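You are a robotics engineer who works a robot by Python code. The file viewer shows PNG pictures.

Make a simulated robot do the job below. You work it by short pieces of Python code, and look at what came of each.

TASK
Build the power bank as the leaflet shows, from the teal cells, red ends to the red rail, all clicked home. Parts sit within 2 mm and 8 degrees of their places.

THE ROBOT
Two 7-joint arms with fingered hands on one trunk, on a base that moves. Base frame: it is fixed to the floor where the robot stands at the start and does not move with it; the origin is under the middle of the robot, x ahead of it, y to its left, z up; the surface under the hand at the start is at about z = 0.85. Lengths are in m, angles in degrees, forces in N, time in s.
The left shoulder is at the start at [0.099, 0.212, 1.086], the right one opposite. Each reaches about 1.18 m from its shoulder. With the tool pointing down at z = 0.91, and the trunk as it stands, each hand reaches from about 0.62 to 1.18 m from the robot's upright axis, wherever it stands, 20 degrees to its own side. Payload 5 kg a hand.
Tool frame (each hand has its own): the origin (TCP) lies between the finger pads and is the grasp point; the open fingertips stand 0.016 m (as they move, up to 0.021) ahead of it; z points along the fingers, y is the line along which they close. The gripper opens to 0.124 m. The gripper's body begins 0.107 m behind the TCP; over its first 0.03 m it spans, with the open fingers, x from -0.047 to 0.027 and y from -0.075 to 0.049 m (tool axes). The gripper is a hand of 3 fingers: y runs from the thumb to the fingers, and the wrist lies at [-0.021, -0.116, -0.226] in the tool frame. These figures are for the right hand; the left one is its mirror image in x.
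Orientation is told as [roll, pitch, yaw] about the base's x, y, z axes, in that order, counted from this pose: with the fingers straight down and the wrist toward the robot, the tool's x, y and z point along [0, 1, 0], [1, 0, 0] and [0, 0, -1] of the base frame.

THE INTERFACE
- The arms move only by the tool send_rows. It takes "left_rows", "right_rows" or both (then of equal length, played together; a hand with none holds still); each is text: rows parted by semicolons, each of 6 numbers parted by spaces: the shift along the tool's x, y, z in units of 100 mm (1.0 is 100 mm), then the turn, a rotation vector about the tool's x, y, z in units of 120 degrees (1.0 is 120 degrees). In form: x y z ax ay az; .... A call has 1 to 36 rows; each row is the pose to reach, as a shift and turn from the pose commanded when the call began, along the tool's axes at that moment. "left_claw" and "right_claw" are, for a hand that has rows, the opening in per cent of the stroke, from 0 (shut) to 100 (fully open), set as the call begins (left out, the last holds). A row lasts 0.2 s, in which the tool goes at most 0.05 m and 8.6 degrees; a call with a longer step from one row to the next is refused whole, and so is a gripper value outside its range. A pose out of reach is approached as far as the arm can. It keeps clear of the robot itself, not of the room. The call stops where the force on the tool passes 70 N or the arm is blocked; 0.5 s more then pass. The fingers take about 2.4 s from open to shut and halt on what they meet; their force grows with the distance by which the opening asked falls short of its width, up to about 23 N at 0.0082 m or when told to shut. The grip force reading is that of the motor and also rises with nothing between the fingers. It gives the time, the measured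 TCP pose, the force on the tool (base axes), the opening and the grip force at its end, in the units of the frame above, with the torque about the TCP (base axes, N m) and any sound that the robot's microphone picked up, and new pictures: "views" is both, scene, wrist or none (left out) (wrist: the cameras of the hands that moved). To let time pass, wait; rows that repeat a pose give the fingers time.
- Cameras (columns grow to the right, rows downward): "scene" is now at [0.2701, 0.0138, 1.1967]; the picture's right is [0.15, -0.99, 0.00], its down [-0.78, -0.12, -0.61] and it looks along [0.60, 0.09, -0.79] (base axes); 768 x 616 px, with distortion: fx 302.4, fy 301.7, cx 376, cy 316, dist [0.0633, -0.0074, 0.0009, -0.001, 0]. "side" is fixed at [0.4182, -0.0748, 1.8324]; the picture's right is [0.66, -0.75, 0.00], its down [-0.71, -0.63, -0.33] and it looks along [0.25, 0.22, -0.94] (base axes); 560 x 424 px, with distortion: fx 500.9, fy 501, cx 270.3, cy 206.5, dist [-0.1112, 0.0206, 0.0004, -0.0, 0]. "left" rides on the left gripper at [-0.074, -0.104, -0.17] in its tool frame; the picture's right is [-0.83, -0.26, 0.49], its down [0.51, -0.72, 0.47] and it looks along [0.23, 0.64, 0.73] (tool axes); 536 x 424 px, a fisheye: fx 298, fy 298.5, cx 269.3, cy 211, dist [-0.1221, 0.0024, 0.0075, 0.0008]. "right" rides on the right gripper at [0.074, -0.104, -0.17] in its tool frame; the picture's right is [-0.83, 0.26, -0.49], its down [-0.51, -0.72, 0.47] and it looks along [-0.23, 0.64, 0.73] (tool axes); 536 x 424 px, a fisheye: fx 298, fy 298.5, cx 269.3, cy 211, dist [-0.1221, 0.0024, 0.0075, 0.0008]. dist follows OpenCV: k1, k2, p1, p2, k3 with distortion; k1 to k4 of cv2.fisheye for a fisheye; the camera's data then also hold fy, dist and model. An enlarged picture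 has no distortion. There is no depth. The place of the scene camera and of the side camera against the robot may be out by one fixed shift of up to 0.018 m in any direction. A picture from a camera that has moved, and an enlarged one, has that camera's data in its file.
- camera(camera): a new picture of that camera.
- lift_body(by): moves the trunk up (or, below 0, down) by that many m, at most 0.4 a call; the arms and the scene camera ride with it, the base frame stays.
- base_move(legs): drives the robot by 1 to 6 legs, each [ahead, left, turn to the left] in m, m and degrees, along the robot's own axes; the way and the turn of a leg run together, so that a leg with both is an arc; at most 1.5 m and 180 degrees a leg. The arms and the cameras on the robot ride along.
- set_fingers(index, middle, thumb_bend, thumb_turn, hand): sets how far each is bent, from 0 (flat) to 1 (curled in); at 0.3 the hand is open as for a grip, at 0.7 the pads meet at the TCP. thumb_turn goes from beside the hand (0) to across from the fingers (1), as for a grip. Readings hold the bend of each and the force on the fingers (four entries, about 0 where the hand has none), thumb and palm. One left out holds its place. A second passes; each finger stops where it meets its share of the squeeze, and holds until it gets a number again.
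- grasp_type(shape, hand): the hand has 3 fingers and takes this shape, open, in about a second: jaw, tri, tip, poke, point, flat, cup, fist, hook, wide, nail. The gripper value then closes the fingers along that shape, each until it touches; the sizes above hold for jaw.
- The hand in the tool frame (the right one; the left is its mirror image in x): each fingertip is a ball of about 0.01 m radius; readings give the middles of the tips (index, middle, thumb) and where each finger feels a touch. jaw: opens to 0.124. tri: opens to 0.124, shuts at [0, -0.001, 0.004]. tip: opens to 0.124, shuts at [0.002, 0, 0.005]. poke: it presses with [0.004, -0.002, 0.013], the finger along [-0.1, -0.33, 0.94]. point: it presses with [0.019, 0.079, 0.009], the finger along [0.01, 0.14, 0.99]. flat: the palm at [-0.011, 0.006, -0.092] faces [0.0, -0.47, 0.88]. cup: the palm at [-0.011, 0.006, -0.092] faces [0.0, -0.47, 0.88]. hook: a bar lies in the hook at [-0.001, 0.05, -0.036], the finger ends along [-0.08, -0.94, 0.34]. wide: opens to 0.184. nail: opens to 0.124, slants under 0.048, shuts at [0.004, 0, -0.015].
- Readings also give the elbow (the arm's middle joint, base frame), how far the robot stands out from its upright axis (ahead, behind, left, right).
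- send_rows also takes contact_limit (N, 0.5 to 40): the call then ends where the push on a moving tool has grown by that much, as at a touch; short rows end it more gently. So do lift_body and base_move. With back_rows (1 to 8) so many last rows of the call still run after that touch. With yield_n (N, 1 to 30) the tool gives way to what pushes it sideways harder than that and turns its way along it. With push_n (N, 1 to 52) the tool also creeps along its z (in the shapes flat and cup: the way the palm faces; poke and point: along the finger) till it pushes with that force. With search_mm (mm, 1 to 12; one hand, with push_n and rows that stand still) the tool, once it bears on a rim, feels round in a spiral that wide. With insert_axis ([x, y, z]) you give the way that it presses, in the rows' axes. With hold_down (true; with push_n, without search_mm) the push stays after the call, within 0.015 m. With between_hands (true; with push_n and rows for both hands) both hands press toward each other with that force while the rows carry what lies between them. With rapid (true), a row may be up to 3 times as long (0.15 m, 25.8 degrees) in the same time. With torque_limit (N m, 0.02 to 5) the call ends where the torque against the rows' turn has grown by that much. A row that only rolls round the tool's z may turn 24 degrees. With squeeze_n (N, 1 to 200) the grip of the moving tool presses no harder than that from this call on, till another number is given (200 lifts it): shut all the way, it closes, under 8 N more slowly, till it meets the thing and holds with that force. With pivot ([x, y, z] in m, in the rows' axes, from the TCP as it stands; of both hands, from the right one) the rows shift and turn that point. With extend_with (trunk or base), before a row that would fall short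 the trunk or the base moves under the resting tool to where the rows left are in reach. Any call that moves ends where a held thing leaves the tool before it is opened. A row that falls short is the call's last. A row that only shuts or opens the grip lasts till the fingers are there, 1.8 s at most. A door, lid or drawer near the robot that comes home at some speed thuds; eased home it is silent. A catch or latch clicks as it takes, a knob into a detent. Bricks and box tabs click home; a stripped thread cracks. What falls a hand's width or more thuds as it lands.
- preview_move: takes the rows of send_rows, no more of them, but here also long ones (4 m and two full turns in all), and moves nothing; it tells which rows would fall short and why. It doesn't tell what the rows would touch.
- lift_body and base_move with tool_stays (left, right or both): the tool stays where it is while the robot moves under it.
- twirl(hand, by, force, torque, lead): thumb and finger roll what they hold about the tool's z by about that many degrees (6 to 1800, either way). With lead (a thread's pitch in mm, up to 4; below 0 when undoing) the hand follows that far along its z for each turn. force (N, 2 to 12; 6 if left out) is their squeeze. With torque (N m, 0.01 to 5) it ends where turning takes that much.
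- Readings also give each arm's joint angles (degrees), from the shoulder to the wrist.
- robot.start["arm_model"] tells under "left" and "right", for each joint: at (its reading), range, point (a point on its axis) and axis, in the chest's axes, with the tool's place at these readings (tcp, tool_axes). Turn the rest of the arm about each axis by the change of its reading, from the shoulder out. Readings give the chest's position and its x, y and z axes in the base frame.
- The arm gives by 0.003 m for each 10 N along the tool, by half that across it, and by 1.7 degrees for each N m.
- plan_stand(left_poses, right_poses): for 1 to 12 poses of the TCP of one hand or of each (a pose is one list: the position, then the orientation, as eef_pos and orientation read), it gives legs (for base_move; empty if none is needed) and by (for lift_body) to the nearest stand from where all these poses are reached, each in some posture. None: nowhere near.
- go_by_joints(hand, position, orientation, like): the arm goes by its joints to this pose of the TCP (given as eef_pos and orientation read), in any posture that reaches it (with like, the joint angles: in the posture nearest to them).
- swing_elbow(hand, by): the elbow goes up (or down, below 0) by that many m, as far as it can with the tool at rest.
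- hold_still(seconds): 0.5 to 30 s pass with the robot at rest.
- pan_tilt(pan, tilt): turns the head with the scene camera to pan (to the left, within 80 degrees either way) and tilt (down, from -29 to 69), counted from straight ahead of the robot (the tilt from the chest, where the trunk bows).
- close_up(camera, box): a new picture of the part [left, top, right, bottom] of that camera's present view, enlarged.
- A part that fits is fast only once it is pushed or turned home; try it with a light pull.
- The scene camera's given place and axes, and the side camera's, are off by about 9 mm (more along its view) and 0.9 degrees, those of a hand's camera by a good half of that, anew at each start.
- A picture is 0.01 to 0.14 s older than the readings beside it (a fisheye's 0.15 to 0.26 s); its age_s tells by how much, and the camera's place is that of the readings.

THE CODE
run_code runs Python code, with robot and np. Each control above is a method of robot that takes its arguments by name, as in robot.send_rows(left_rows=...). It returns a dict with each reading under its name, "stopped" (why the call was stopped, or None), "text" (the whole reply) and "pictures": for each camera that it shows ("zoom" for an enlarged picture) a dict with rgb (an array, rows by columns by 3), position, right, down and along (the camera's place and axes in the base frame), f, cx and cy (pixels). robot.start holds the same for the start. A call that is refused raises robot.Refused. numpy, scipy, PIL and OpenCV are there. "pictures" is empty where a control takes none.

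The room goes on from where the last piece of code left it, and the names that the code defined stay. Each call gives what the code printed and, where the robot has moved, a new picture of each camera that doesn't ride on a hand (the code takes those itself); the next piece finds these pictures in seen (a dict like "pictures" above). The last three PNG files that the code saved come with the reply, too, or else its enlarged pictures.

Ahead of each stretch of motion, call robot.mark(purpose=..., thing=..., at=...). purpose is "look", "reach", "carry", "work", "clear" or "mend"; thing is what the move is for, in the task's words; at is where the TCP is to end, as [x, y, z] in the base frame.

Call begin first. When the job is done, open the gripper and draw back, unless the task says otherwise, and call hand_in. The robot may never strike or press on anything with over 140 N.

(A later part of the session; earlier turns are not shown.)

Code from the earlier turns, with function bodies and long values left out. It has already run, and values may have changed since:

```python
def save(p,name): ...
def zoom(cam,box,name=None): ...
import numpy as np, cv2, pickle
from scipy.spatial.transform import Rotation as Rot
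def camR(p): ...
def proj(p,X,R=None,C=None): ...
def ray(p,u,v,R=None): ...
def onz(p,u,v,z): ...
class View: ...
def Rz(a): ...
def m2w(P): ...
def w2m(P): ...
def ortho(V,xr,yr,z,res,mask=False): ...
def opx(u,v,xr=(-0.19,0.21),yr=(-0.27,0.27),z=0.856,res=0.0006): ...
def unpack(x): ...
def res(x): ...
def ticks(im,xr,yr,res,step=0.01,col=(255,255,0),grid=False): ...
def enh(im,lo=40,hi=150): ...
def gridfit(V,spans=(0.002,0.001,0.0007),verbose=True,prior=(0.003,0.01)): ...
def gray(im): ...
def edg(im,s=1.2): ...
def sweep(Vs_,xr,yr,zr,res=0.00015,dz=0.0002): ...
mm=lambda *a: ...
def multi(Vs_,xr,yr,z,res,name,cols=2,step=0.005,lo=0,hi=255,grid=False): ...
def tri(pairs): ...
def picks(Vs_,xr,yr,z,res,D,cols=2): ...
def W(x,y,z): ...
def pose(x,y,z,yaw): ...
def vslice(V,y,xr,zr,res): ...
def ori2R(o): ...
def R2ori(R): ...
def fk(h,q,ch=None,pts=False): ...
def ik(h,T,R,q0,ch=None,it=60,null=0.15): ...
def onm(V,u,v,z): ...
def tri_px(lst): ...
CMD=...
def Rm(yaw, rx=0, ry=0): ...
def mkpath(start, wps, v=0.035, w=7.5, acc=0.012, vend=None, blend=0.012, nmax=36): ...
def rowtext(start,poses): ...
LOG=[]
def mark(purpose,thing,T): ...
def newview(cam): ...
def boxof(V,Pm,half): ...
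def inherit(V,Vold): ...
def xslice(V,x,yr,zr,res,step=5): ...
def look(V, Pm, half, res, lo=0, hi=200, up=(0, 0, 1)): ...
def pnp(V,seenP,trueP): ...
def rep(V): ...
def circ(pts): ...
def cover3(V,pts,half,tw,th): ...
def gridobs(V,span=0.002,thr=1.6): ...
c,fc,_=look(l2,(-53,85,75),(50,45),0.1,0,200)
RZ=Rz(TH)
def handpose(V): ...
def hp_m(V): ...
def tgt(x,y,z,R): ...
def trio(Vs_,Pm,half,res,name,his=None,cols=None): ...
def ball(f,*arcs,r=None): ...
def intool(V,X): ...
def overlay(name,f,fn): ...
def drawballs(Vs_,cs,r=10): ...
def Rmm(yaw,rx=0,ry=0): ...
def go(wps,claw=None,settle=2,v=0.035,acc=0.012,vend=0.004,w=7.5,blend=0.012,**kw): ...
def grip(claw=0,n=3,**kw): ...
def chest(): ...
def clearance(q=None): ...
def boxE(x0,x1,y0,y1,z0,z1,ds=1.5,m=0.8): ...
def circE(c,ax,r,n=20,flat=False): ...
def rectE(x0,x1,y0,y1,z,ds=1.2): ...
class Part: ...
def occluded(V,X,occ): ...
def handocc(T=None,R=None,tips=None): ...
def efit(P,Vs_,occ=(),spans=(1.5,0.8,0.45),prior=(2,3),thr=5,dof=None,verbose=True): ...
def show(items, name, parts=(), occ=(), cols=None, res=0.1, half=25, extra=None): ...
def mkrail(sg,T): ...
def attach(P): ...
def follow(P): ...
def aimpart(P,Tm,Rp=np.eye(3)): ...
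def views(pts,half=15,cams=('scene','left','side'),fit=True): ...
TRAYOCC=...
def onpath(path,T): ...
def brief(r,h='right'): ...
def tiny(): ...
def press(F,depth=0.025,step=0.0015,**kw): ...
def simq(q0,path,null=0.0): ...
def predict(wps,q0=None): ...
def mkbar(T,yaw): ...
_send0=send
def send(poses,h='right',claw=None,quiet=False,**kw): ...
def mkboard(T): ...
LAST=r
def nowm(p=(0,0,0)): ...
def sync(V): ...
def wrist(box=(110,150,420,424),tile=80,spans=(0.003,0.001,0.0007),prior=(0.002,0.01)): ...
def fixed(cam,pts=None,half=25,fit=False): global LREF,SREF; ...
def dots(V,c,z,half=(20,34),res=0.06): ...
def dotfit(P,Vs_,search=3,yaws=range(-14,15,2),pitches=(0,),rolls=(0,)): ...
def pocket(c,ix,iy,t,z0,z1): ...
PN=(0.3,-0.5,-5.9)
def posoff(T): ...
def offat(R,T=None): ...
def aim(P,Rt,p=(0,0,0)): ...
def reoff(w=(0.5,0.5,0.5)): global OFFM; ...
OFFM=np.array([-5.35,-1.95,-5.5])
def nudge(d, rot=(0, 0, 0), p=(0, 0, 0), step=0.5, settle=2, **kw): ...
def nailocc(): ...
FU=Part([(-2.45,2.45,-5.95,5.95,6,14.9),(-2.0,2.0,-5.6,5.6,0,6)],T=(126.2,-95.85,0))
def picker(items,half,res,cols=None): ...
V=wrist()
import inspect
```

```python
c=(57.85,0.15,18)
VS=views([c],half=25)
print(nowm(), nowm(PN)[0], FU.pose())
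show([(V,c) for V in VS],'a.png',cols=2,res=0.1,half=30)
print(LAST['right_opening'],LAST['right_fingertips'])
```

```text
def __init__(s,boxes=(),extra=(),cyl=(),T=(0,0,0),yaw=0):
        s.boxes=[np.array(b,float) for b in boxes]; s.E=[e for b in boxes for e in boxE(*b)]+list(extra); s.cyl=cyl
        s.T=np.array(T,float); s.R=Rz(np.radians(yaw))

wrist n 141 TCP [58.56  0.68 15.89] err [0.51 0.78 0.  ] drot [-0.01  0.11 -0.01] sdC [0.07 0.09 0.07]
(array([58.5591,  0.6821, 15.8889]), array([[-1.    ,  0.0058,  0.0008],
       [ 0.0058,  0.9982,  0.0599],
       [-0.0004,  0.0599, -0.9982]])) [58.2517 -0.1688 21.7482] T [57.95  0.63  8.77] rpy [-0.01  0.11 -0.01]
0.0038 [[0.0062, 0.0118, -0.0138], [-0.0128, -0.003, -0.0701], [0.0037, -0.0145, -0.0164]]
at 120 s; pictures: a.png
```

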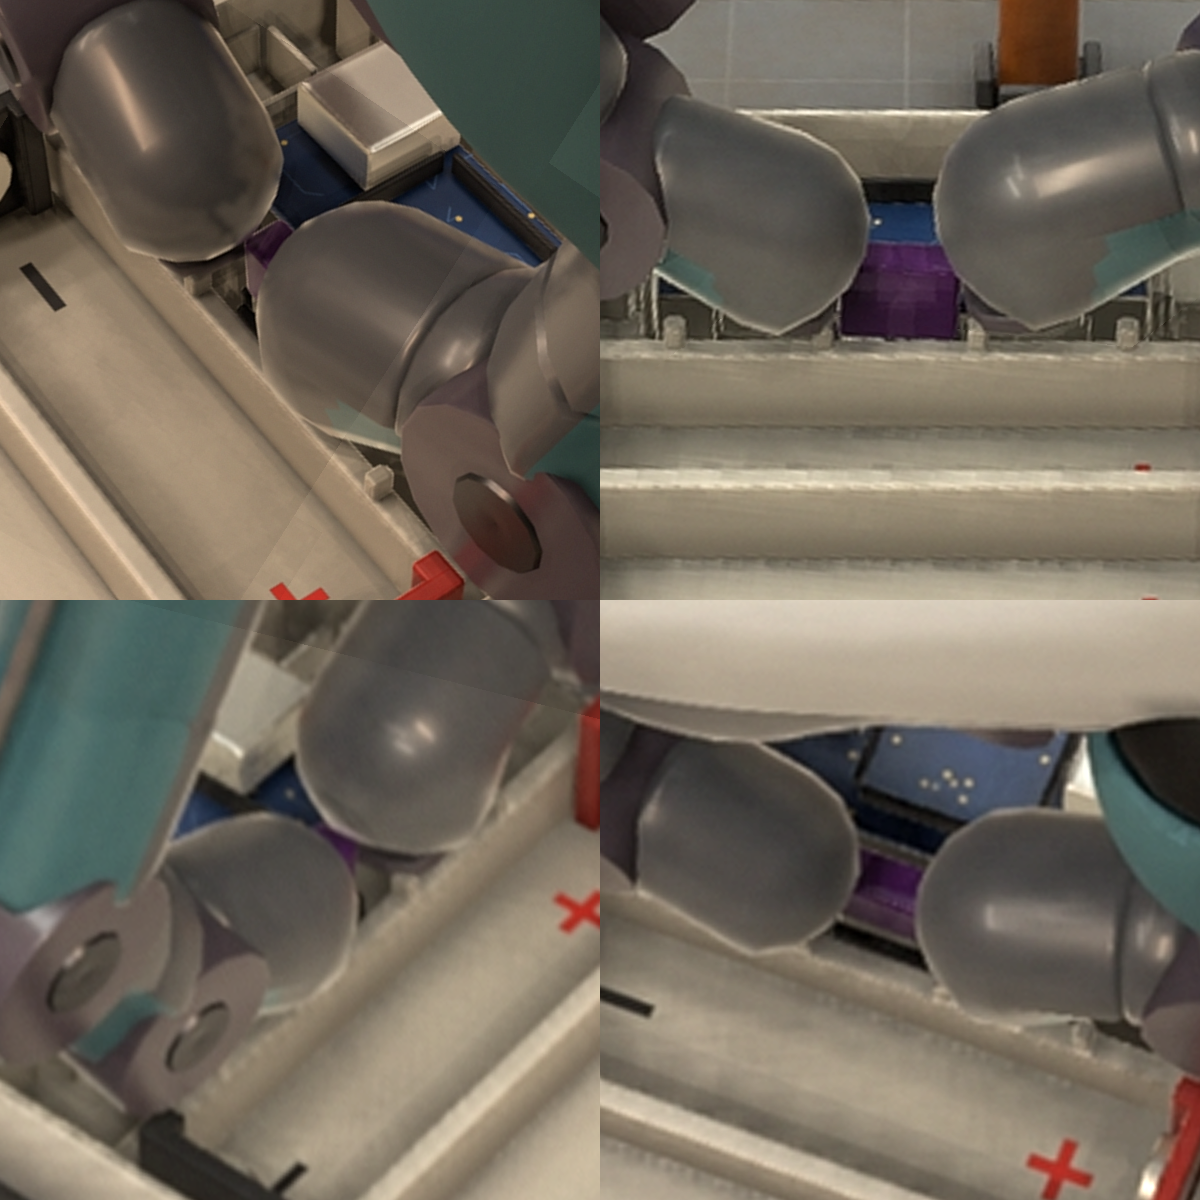

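```python
print(FU.boxes, FU.hT)
for l in LOG[-14:]:
    r=l[3]; print(r['time_s'],(w2m(l[1]+offat(l[2]))*1000).round(1),l[4],r['right_opening'],r.get('right_mean force',r['right_ft_force']),(r['stopped'] or '')[:40],r['right_fingertips'])
print(LAST['text'])
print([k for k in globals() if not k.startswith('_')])
```

```text
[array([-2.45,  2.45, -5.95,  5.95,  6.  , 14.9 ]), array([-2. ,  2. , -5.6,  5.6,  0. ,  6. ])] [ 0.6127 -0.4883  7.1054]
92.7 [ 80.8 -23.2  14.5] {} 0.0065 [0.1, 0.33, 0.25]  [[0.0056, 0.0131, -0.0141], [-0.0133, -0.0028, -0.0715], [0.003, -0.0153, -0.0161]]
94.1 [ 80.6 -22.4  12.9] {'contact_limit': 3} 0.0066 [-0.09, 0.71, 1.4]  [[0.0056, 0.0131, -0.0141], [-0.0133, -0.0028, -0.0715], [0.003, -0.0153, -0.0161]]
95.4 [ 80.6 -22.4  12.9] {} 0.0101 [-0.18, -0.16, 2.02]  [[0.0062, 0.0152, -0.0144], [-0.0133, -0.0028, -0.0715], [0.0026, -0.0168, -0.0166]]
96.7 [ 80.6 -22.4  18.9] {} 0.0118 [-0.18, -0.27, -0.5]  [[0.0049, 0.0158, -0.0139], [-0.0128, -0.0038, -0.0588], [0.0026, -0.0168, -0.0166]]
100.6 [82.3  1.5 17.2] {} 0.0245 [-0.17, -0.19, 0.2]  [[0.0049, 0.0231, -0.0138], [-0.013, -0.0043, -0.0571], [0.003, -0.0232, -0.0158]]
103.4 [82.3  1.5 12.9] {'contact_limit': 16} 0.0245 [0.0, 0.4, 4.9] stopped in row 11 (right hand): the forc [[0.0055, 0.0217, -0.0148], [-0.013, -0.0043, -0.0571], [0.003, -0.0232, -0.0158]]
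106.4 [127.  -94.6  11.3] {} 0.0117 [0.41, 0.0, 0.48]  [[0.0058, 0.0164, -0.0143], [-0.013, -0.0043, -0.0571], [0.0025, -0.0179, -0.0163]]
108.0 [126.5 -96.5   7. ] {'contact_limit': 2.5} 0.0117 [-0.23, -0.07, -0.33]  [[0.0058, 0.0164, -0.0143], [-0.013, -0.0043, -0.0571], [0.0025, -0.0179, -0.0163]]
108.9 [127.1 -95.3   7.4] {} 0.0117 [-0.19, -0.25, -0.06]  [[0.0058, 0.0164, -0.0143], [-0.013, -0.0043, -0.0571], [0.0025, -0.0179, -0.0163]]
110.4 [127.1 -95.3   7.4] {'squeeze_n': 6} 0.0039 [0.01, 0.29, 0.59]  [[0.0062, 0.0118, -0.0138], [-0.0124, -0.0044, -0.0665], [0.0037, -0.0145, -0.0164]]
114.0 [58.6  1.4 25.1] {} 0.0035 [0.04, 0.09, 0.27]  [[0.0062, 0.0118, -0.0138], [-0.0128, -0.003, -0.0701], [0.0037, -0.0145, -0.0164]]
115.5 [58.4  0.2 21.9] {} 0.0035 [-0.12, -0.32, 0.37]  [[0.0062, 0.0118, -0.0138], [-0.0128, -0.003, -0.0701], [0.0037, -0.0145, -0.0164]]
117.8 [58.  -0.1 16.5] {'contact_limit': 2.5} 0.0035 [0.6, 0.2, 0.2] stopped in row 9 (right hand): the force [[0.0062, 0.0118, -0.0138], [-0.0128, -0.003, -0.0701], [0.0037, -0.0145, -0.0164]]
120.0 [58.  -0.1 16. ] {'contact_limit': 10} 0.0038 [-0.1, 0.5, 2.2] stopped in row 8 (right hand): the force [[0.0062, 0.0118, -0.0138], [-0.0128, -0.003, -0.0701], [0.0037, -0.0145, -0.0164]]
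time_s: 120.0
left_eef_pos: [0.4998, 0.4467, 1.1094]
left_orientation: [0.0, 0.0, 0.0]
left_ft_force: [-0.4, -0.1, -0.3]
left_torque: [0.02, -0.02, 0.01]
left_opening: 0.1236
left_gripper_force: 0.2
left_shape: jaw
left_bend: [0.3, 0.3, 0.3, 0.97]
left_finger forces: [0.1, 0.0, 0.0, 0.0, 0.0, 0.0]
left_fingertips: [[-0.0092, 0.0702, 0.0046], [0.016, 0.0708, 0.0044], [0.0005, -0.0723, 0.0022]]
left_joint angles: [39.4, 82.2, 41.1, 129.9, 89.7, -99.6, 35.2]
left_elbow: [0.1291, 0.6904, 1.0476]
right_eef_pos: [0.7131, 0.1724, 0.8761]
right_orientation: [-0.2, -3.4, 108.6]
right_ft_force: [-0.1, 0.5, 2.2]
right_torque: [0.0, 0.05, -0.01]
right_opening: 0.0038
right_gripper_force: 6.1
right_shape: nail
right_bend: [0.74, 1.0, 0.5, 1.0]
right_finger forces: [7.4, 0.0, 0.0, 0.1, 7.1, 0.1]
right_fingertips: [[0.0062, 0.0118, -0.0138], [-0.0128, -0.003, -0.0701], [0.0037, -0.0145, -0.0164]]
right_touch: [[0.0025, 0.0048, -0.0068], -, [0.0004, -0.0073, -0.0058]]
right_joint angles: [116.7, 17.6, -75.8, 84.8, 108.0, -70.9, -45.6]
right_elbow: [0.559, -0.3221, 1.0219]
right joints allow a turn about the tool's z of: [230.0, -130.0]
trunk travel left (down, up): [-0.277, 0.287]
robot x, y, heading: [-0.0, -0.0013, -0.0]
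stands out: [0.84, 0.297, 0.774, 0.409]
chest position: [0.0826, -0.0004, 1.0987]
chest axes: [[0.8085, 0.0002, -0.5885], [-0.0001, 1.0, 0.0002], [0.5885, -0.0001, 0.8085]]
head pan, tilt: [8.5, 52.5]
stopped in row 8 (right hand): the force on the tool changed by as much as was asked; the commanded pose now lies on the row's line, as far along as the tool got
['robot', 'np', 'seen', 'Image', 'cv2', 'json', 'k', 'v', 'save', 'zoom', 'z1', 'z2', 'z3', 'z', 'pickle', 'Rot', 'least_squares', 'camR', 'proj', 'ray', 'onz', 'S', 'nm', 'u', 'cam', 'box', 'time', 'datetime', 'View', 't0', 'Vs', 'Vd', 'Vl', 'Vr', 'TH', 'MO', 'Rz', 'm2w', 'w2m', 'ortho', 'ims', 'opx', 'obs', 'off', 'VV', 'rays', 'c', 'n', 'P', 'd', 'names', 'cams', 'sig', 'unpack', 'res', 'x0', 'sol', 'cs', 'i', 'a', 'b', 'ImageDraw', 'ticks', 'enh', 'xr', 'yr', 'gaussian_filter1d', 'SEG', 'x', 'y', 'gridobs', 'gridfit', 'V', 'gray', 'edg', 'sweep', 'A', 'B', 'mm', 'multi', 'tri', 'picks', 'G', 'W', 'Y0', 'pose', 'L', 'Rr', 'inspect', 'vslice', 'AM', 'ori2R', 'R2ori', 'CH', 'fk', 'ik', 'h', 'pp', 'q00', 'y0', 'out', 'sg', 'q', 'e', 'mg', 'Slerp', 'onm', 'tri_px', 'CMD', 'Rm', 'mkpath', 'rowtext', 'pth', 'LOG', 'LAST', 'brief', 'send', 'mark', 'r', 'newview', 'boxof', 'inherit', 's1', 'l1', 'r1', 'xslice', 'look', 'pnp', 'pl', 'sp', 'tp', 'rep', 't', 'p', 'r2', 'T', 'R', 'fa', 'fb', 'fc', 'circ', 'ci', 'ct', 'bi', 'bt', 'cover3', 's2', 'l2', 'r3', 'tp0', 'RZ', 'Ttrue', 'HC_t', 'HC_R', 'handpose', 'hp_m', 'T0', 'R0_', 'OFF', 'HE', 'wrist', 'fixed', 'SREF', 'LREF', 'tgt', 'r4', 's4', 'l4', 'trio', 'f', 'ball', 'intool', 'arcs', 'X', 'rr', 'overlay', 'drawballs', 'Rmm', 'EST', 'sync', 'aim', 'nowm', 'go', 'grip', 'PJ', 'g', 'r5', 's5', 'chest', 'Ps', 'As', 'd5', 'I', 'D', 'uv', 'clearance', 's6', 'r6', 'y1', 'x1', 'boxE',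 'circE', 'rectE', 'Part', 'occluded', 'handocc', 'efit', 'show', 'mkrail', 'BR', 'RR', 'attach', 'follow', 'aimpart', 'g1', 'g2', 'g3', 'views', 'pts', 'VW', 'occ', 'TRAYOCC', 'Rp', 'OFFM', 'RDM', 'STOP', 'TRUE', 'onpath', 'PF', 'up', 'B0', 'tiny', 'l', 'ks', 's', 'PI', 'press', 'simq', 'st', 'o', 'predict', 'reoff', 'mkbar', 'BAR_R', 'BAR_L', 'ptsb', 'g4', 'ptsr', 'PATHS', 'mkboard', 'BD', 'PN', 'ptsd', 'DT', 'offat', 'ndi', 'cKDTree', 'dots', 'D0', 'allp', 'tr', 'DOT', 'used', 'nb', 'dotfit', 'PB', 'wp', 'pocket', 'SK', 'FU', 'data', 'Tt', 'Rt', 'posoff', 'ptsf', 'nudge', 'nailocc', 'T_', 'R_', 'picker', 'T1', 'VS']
at 120 s; pictures: none, as the robot has not moved
```

```python
reoff((0.3,0.3,1))
T,R=CMD['right']
tg=aim((61.0,0.3,27.0),Rmm(90,3),PN)
mark('work','purple fuse',tg[0])
up1=(T+[0,0,0.004],R)
p=[(T,R)]*2+mkpath((T,R),[up1,tg],v=0.003,acc=0.003,vend=0.002,blend=0.001)
p=p+[p[-1]]*2
r=send(p,claw=9)
VS=views([c],half=20)
occ=nailocc()+list(TRAYOCC)
FU.R=np.eye(3); FU.T=np.array([57.85,0.15,8.6])
efit(FU,VS,occ,spans=(1.0,0.6,0.4),dof=(1,1,1,0,0,0))
show([(V,c) for V in VS],'a.png',cols=2,res=0.07,half=20,parts=[FU],occ=occ)
```

```text
t 122.3 | stop:  | tcp~ [60.5  2.1 20.2] F [0.2, -0.2, 0.23] open 0.0111 grip 0.2 ff [0.0, 0.0, 0.0, 0.0, 0.0, 0.0] 
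   tips [[0.0058, 0.0166, -0.0146], [-0.0134, -0.0038, -0.0565], [0.0036, -0.0162, -0.0162]] touch None elbow z 1.0198 clear 45
wrist n 163 TCP [61.5   2.91 20.38] err [ 0.2   1.8  -0.76] drot [ 0.45 -0.14 -0.29] sdC [0.09 0.09 0.08]
T [57.47 -0.07  7.77] rpy [0. 0. 0.] n {'right': 25, 'scene': 28, 'left': 21, 'side': 35} med 0.13 sd [0.04 0.04 0.07 3.   3.   3.  ]
at 122 s; pictures: scene, side, a.png
```

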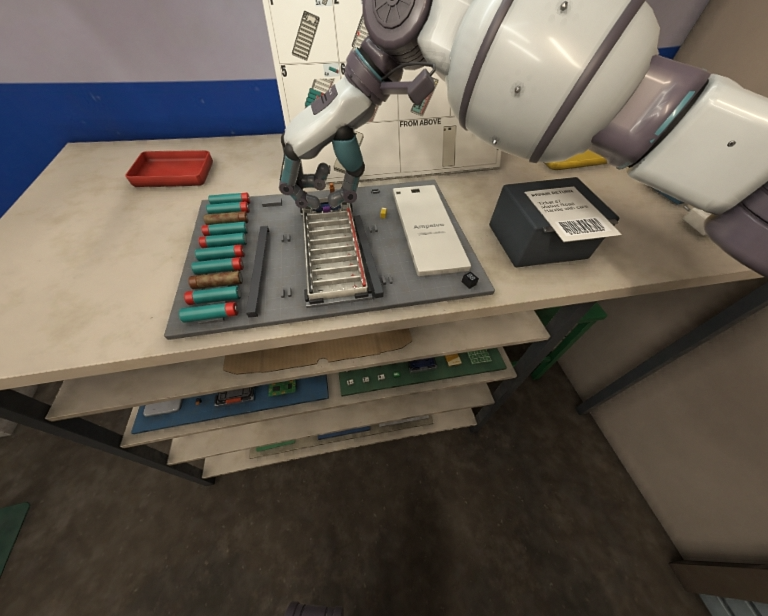

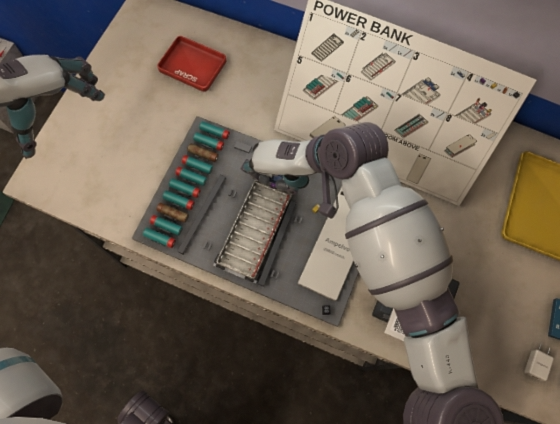

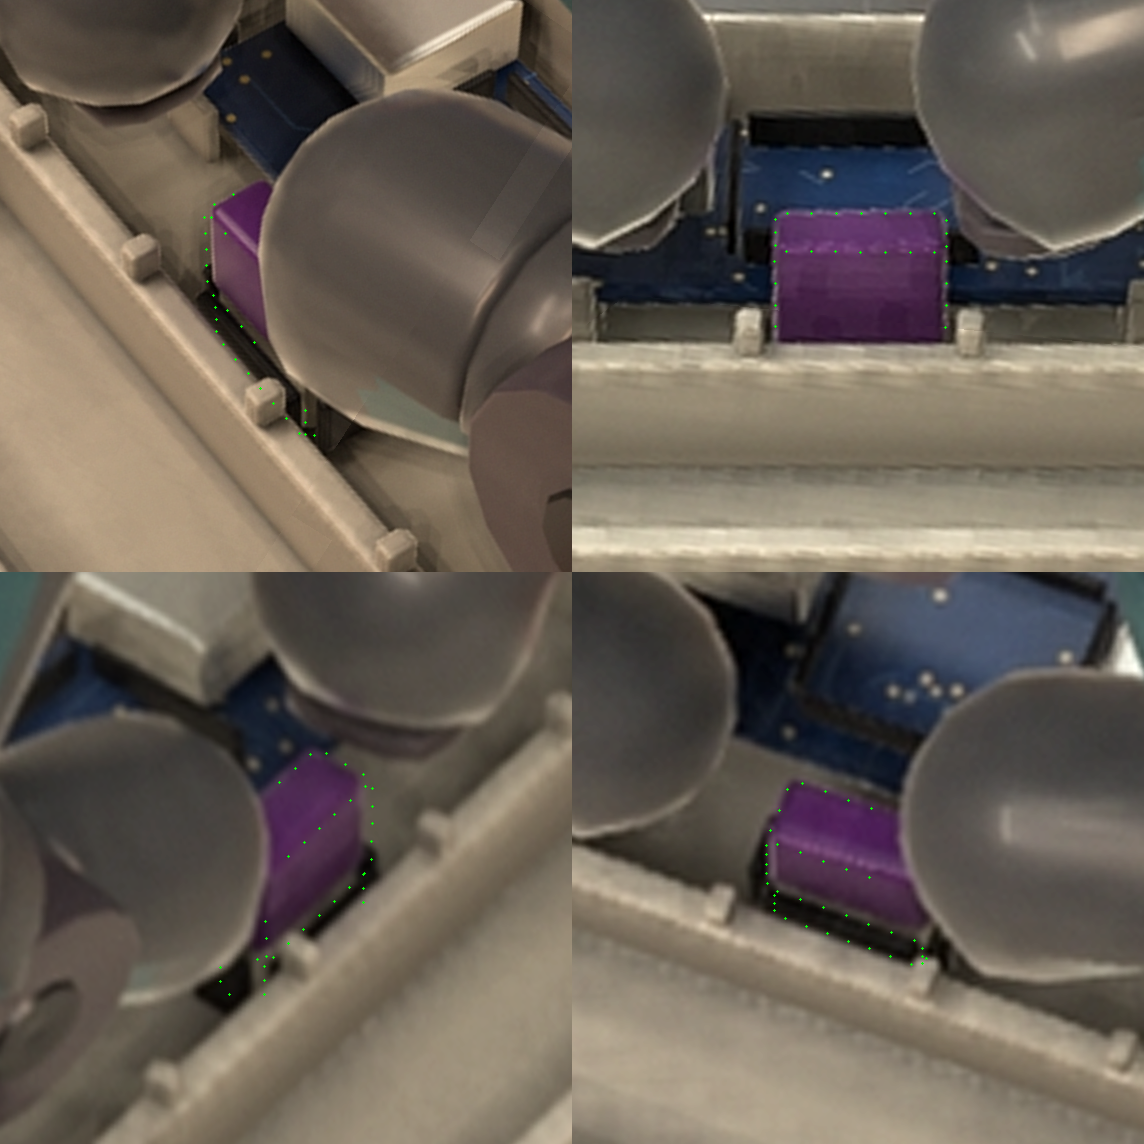

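```python
T,R=CMD['right']
d=RZ@np.array([-0.5,2.0,0])/1000
p=[(T+d*0.5,R),(T+d,R)]+[(T+d+[0,0,-0.001*k],R) for k in range(1,16)]
mark('work','purple fuse',T+d+[0,0,-0.003])
r=send(p,claw=2,contact_limit=16)
VS=views([c],half=20)
occ=nailocc()+list(TRAYOCC)
efit(FU,VS,occ,spans=(1.0,0.6,0.4),dof=(1,1,1,0,0,0))
show([(V,c) for V in VS],'a.png',cols=2,res=0.07,half=20,parts=[FU],occ=occ)
```

```text
t 126.0 | stop: stopped in row 16 (right hand): the force on the tool changed by as much as was asked; the commanded pose now lies on the row's line, as far along as  | tcp~ [60.7  4.5 18.8] F [0.0, 0.2, 7.1] open 0.0026 grip 0.1 ff [0.1, 0.0, 0.1, 0.0, 7.1, 0.0] 
   tips [[0.0062, 0.0111, -0.014], [-0.0134, -0.0038, -0.0565], [0.003, -0.0131, -0.0147]] touch [None, None, [0.0021, -0.007, -0.004]] elbow z 1.0195 clear 45
wrist n 165 TCP [61.2   4.93 19.07] err [0.4  1.84 0.29] drot [ 0.35 -0.16 -0.32] sdC [0.07 0.09 0.07]
T [57.55  0.69  7.62] rpy [0. 0. 0.] n {'right': 13, 'scene': 22, 'left': 12, 'side': 24} med 0.14 sd [0.05 0.04 0.08 3.   3.   3.  ]
at 126 s; pictures: scene, side, a.png
```

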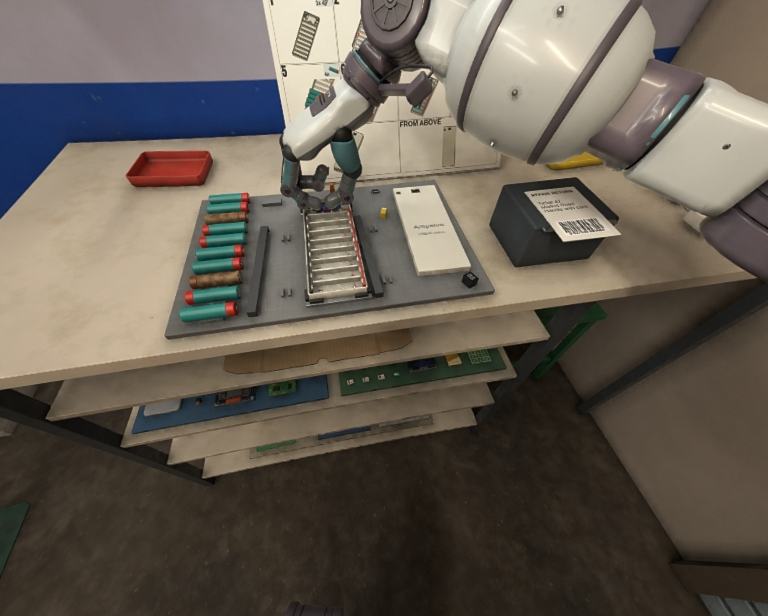

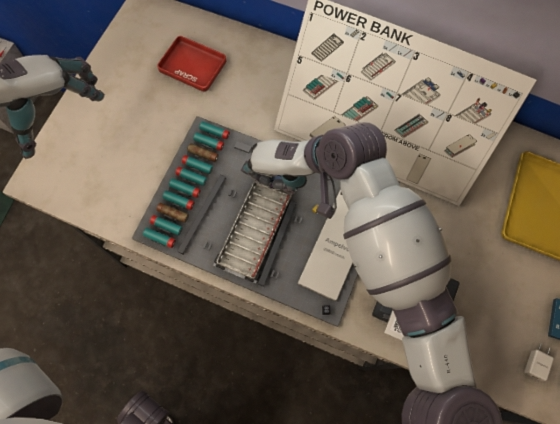

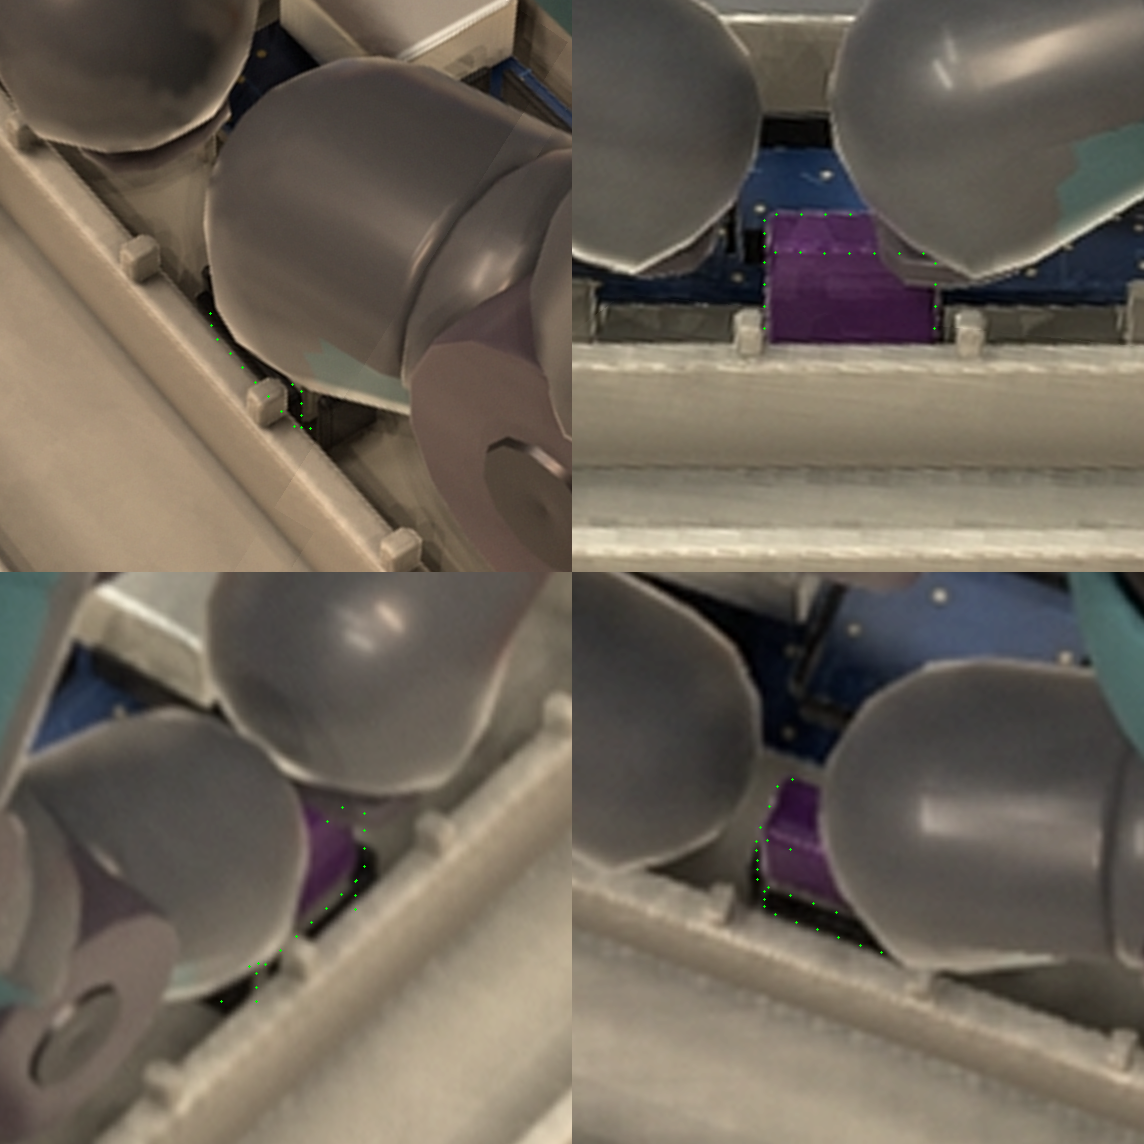

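```python
YE=Part([(-7.75,7.75,-4.25,4.25,0,11)],T=(50.55,-96.6,0),yaw=-20.6)
cy_=(50.55,-96.6,6); cp=(74,-32.1,13)
VS=[VS[0]]+[fixed(cm,[cy_,cp],14,fit=(cm!='side')) for cm in ('scene','left','side')]
efit(YE,VS[1:],spans=(1.0,0.6,0.4),dof=(1,1,0,0,0,1))
show([(V,cy_) for V in VS[1:]]+[(V,cp) for V in VS[1:]],'a.png',cols=3,res=0.07,half=16,parts=[YE])
```

```text
T [ 50.56 -96.65   0.  ] rpy [  0.     0.   -20.86] n {'scene': 66, 'left': 56, 'side': 40} med 0.12 sd [0.04 0.03 2.   3.   3.   0.26]
at 126 s; pictures: a.png
```

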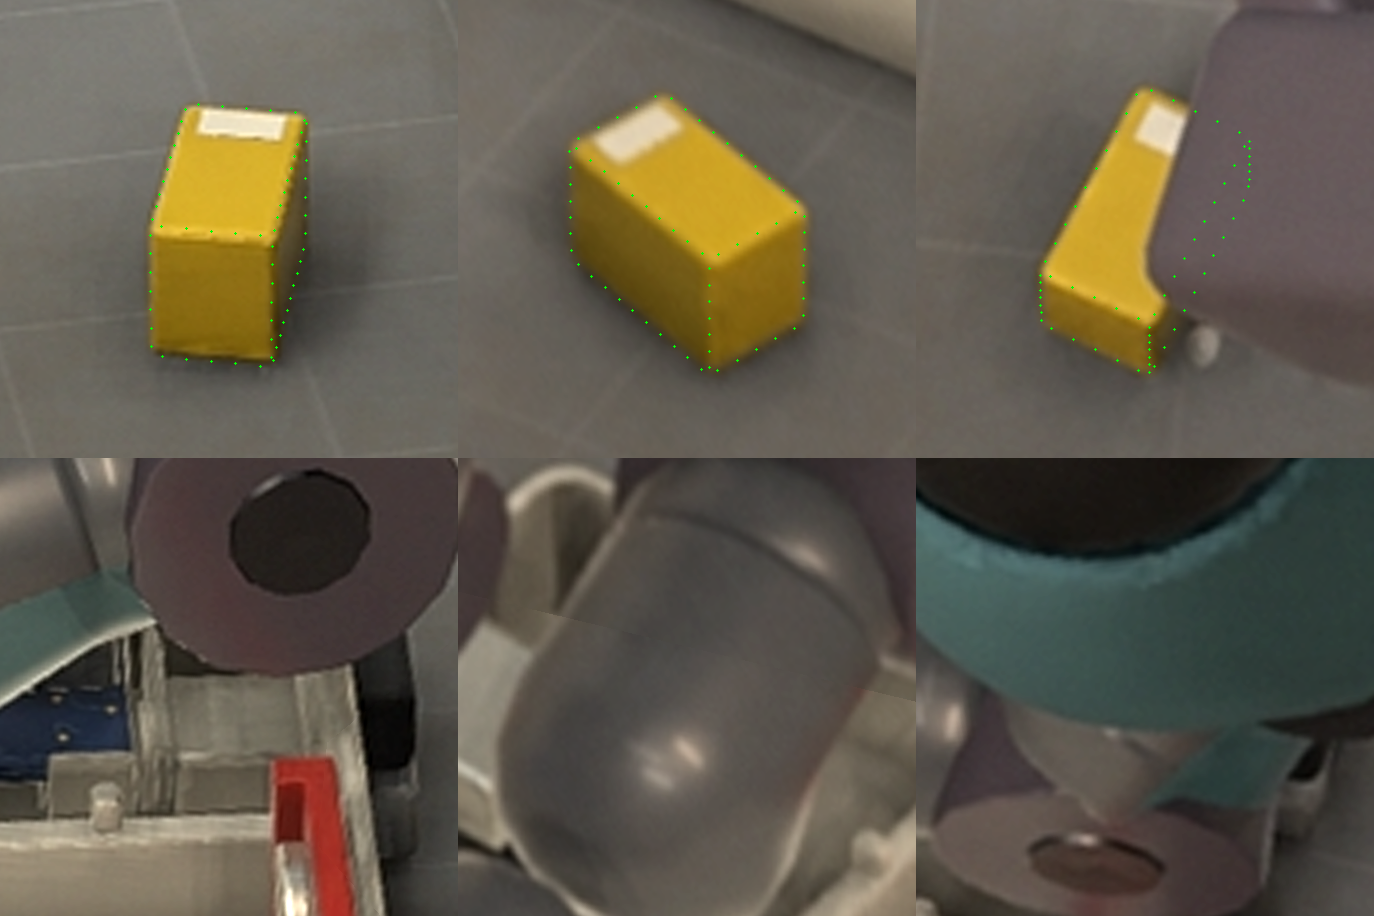

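```python
reoff((0.3,0.3,0.7))
T,R=CMD['right']
Ry=Rmm(69.2,3)
tg=aim((50.56,-96.65,12.5),Ry,PN)
wps=[(T+[0,0,0.018],R),aim((52,-88,38),Rmm(72,3),PN),aim((50.56,-96.65,24),Ry,PN),tg]
predict(wps)
mark('reach','yellow part',aim((50.56,-96.65,9),Ry,PN)[0])
r=go(wps,claw=8,v=0.03)
VS=views([cy_],half=22)
print(nowm(PN)[0])
show([(V,cy_) for V in VS],'a.png',cols=2,res=0.08,half=24,parts=[YE],occ=nailocc())
```

```text
pred q [117.  30. -77.  94. 101. -64. -28.] elbow z 1.026 min clear 45 min margin 40 err 0.0000
t 128.3 | stop:  | tcp~ [ 51.1 -97.6   3.1] F [-0.02, -0.24, -0.17] open 0.0111 grip 0.0 ff [0.1, 0.0, 0.0, 0.1, 0.0, 0.0] 
   tips [[0.0052, 0.0146, -0.0139], [-0.0134, -0.0038, -0.0565], [0.0032, -0.0166, -0.0156]] touch None elbow z 1.0166 clear 35
wrist n 74 TCP [ 51.13 -96.     2.94] err [ 0.11 -0.02 -3.68] drot [ 0.33 -0.27 -0.26] sdC [0.11 0.06 0.12]
[ 50.6445 -96.7031   8.809 ]
at 128 s; pictures: scene, side, a.png
```

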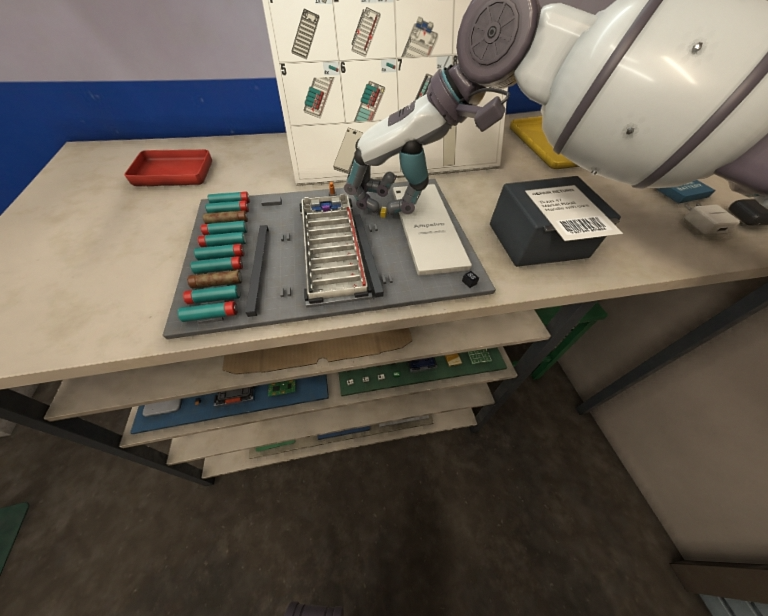

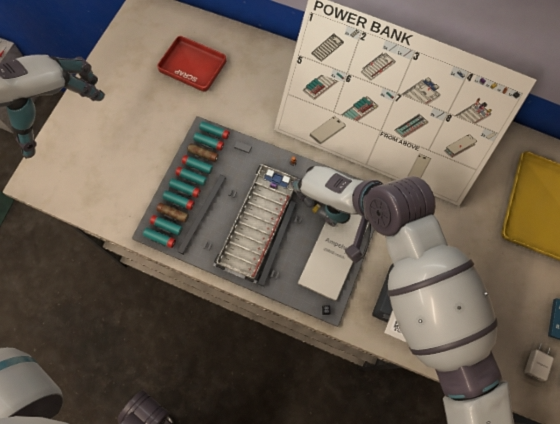

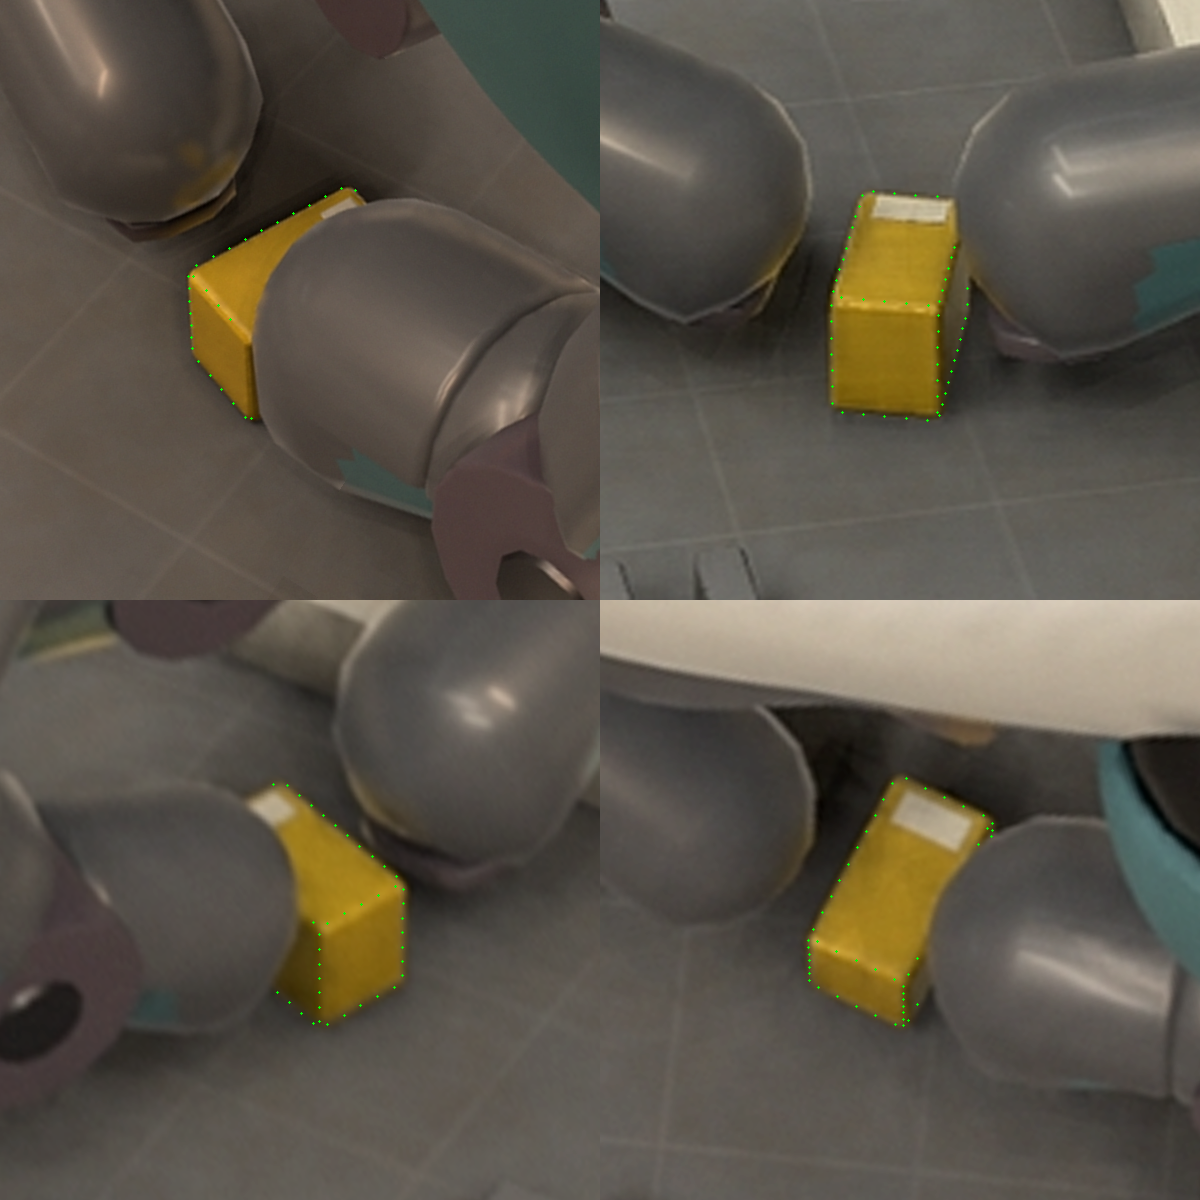

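```python
reoff((0.5,0.5,1))
r=grip(0,n=4,squeeze_n=6)
VS=views([cy_],half=22)
occ=nailocc()
efit(YE,VS,occ,spans=(1.5,0.8,0.4))
attach(YE); print(YE.hT, nowm(PN)[0])
show([(V,cy_) for V in VS],'a.png',cols=2,res=0.08,half=20,parts=[YE],occ=occ)
```

```text
t 130.2 | stop:  | tcp~ [ 51.1 -97.6   3.2] F [0.04, 0.13, 0.07] open 0.0032 grip 5.7 ff [4.5, 0.0, 0.0, 0.0, 4.5, 0.0] 
   tips [[0.0062, 0.0098, -0.0153], [-0.0113, -0.0039, -0.0697], [0.0029, -0.0139, -0.0171]] touch [[0.0003, 0.0032, -0.0075], None, [-0.0009, -0.0057, -0.0055]] elbow z 1.0166 clear 35
wrist n 75 TCP [ 51.17 -95.82   3.18] err [0.1  0.17 0.24] drot [ 0.31 -0.3  -0.24] sdC [0.11 0.05 0.12]
T [ 50.83 -96.31   1.32] rpy [  2.14  -3.23 -15.15] n {'right': 15, 'scene': 27, 'left': 23, 'side': 15} med 0.09 sd [0.05 0.05 0.1  0.64 0.44 0.46]
[ 0.1166 -0.6793  1.8284] [ 50.6797 -96.5223   9.0517]
at 130 s; pictures: scene, side, a.png
```

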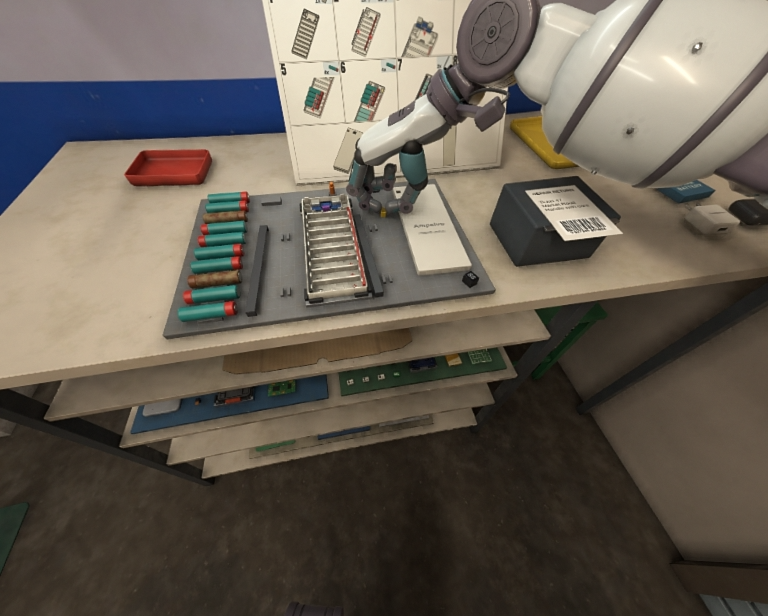

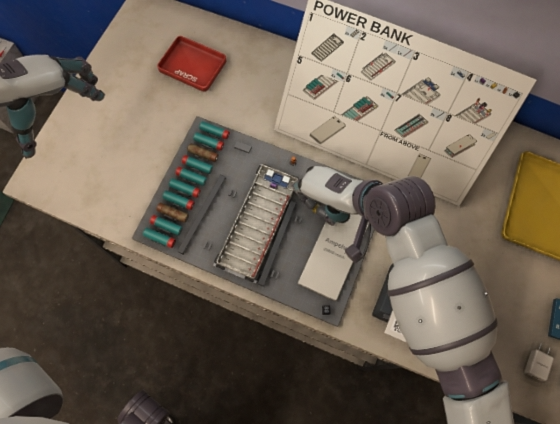

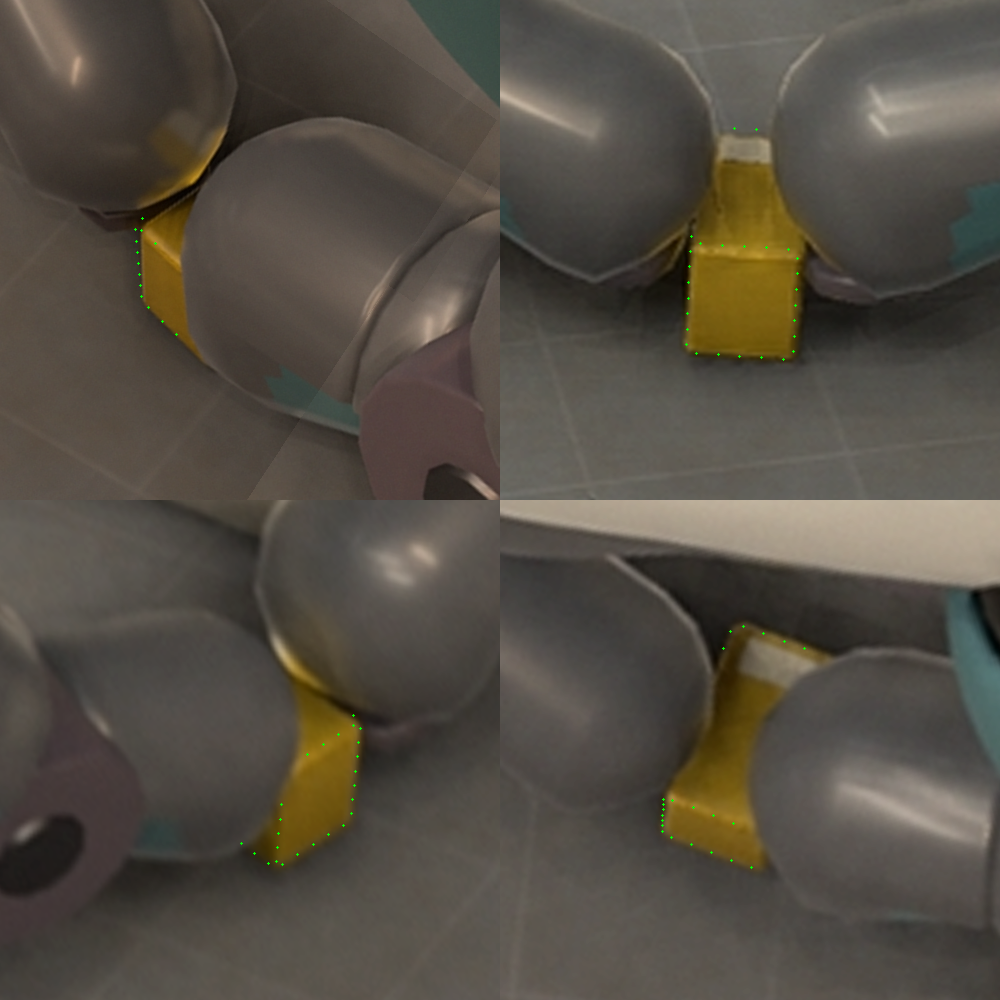

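```python
YE.R=Rot.from_euler('xyz',[2,-1,-15.3],degrees=True).as_matrix(); attach(YE)
T,R=CMD['right']
Rp=Rot.from_euler('xyz',[0.5,0,0],degrees=True).as_matrix()
tg=aimpart(YE,(74,-32.0,22.5),Rp)
wps=[(T+[0,0,0.03],R),aimpart(YE,(72,-38,33),Rp),tg]
predict(wps)
mark('carry','yellow part',aimpart(YE,(74,-32.1,13.3),Rp)[0])
r=go(wps,v=0.025,acc=0.008)
cp=(74,-32.1,20)
VS=views([cp],half=24)
follow(YE); print(YE.pose())
occ=nailocc()
efit(YE,VS,occ,spans=(1.2,0.7,0.4))
attach(YE); print(YE.hT, nowm(PN)[0])
PY=pocket((74,-32.1,0),8.35,4.85,1.0,8,13)
show([(V,cp) for V in VS],'a.png',cols=2,res=0.07,half=21,parts=[YE,PY],occ=occ)
```

```text
pred q [119.  19. -75.  83. 108. -73. -42.] elbow z 1.035 min clear 52 min margin 42 err 0.0000
t 132.4 | stop:  | tcp~ [ 74.9 -31.5  25.4] F [0.0, -0.27, 0.0] open 0.0032 grip 6.4 ff [4.5, 0.0, 0.0, 0.0, 4.6, 0.1] 
   tips [[0.0062, 0.0098, -0.0153], [-0.012, -0.0027, -0.0718], [0.0029, -0.0139, -0.0171]] touch [[-0.0007, 0.0032, -0.007], None, [-0.0012, -0.0052, -0.0061]] elbow z 1.0298 clear 52
wrist n 171 TCP [ 75.05 -31.1   25.22] err [0.81 0.3  0.88] drot [ 0.33  0.09 -0.52] sdC [0.1  0.06 0.07]
scene moved [-1.04  0.22  3.58] [-0.018 -0.008 -0.021] n 429
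T [ 74.81 -31.69  23.38] rpy [ 0.83  0.09 -0.52]
T [ 74.87 -31.56  22.87] rpy [ 2.98 -0.59 -0.19] n {'right': 16, 'scene': 27, 'left': 19, 'side': 24} med 0.06 sd [0.03 0.03 0.06 0.56 0.36 0.46]
[ 0.0507 -0.561   2.3404] [ 74.8653 -31.7807  31.109 ]
at 132 s; pictures: scene, side, a.png
```

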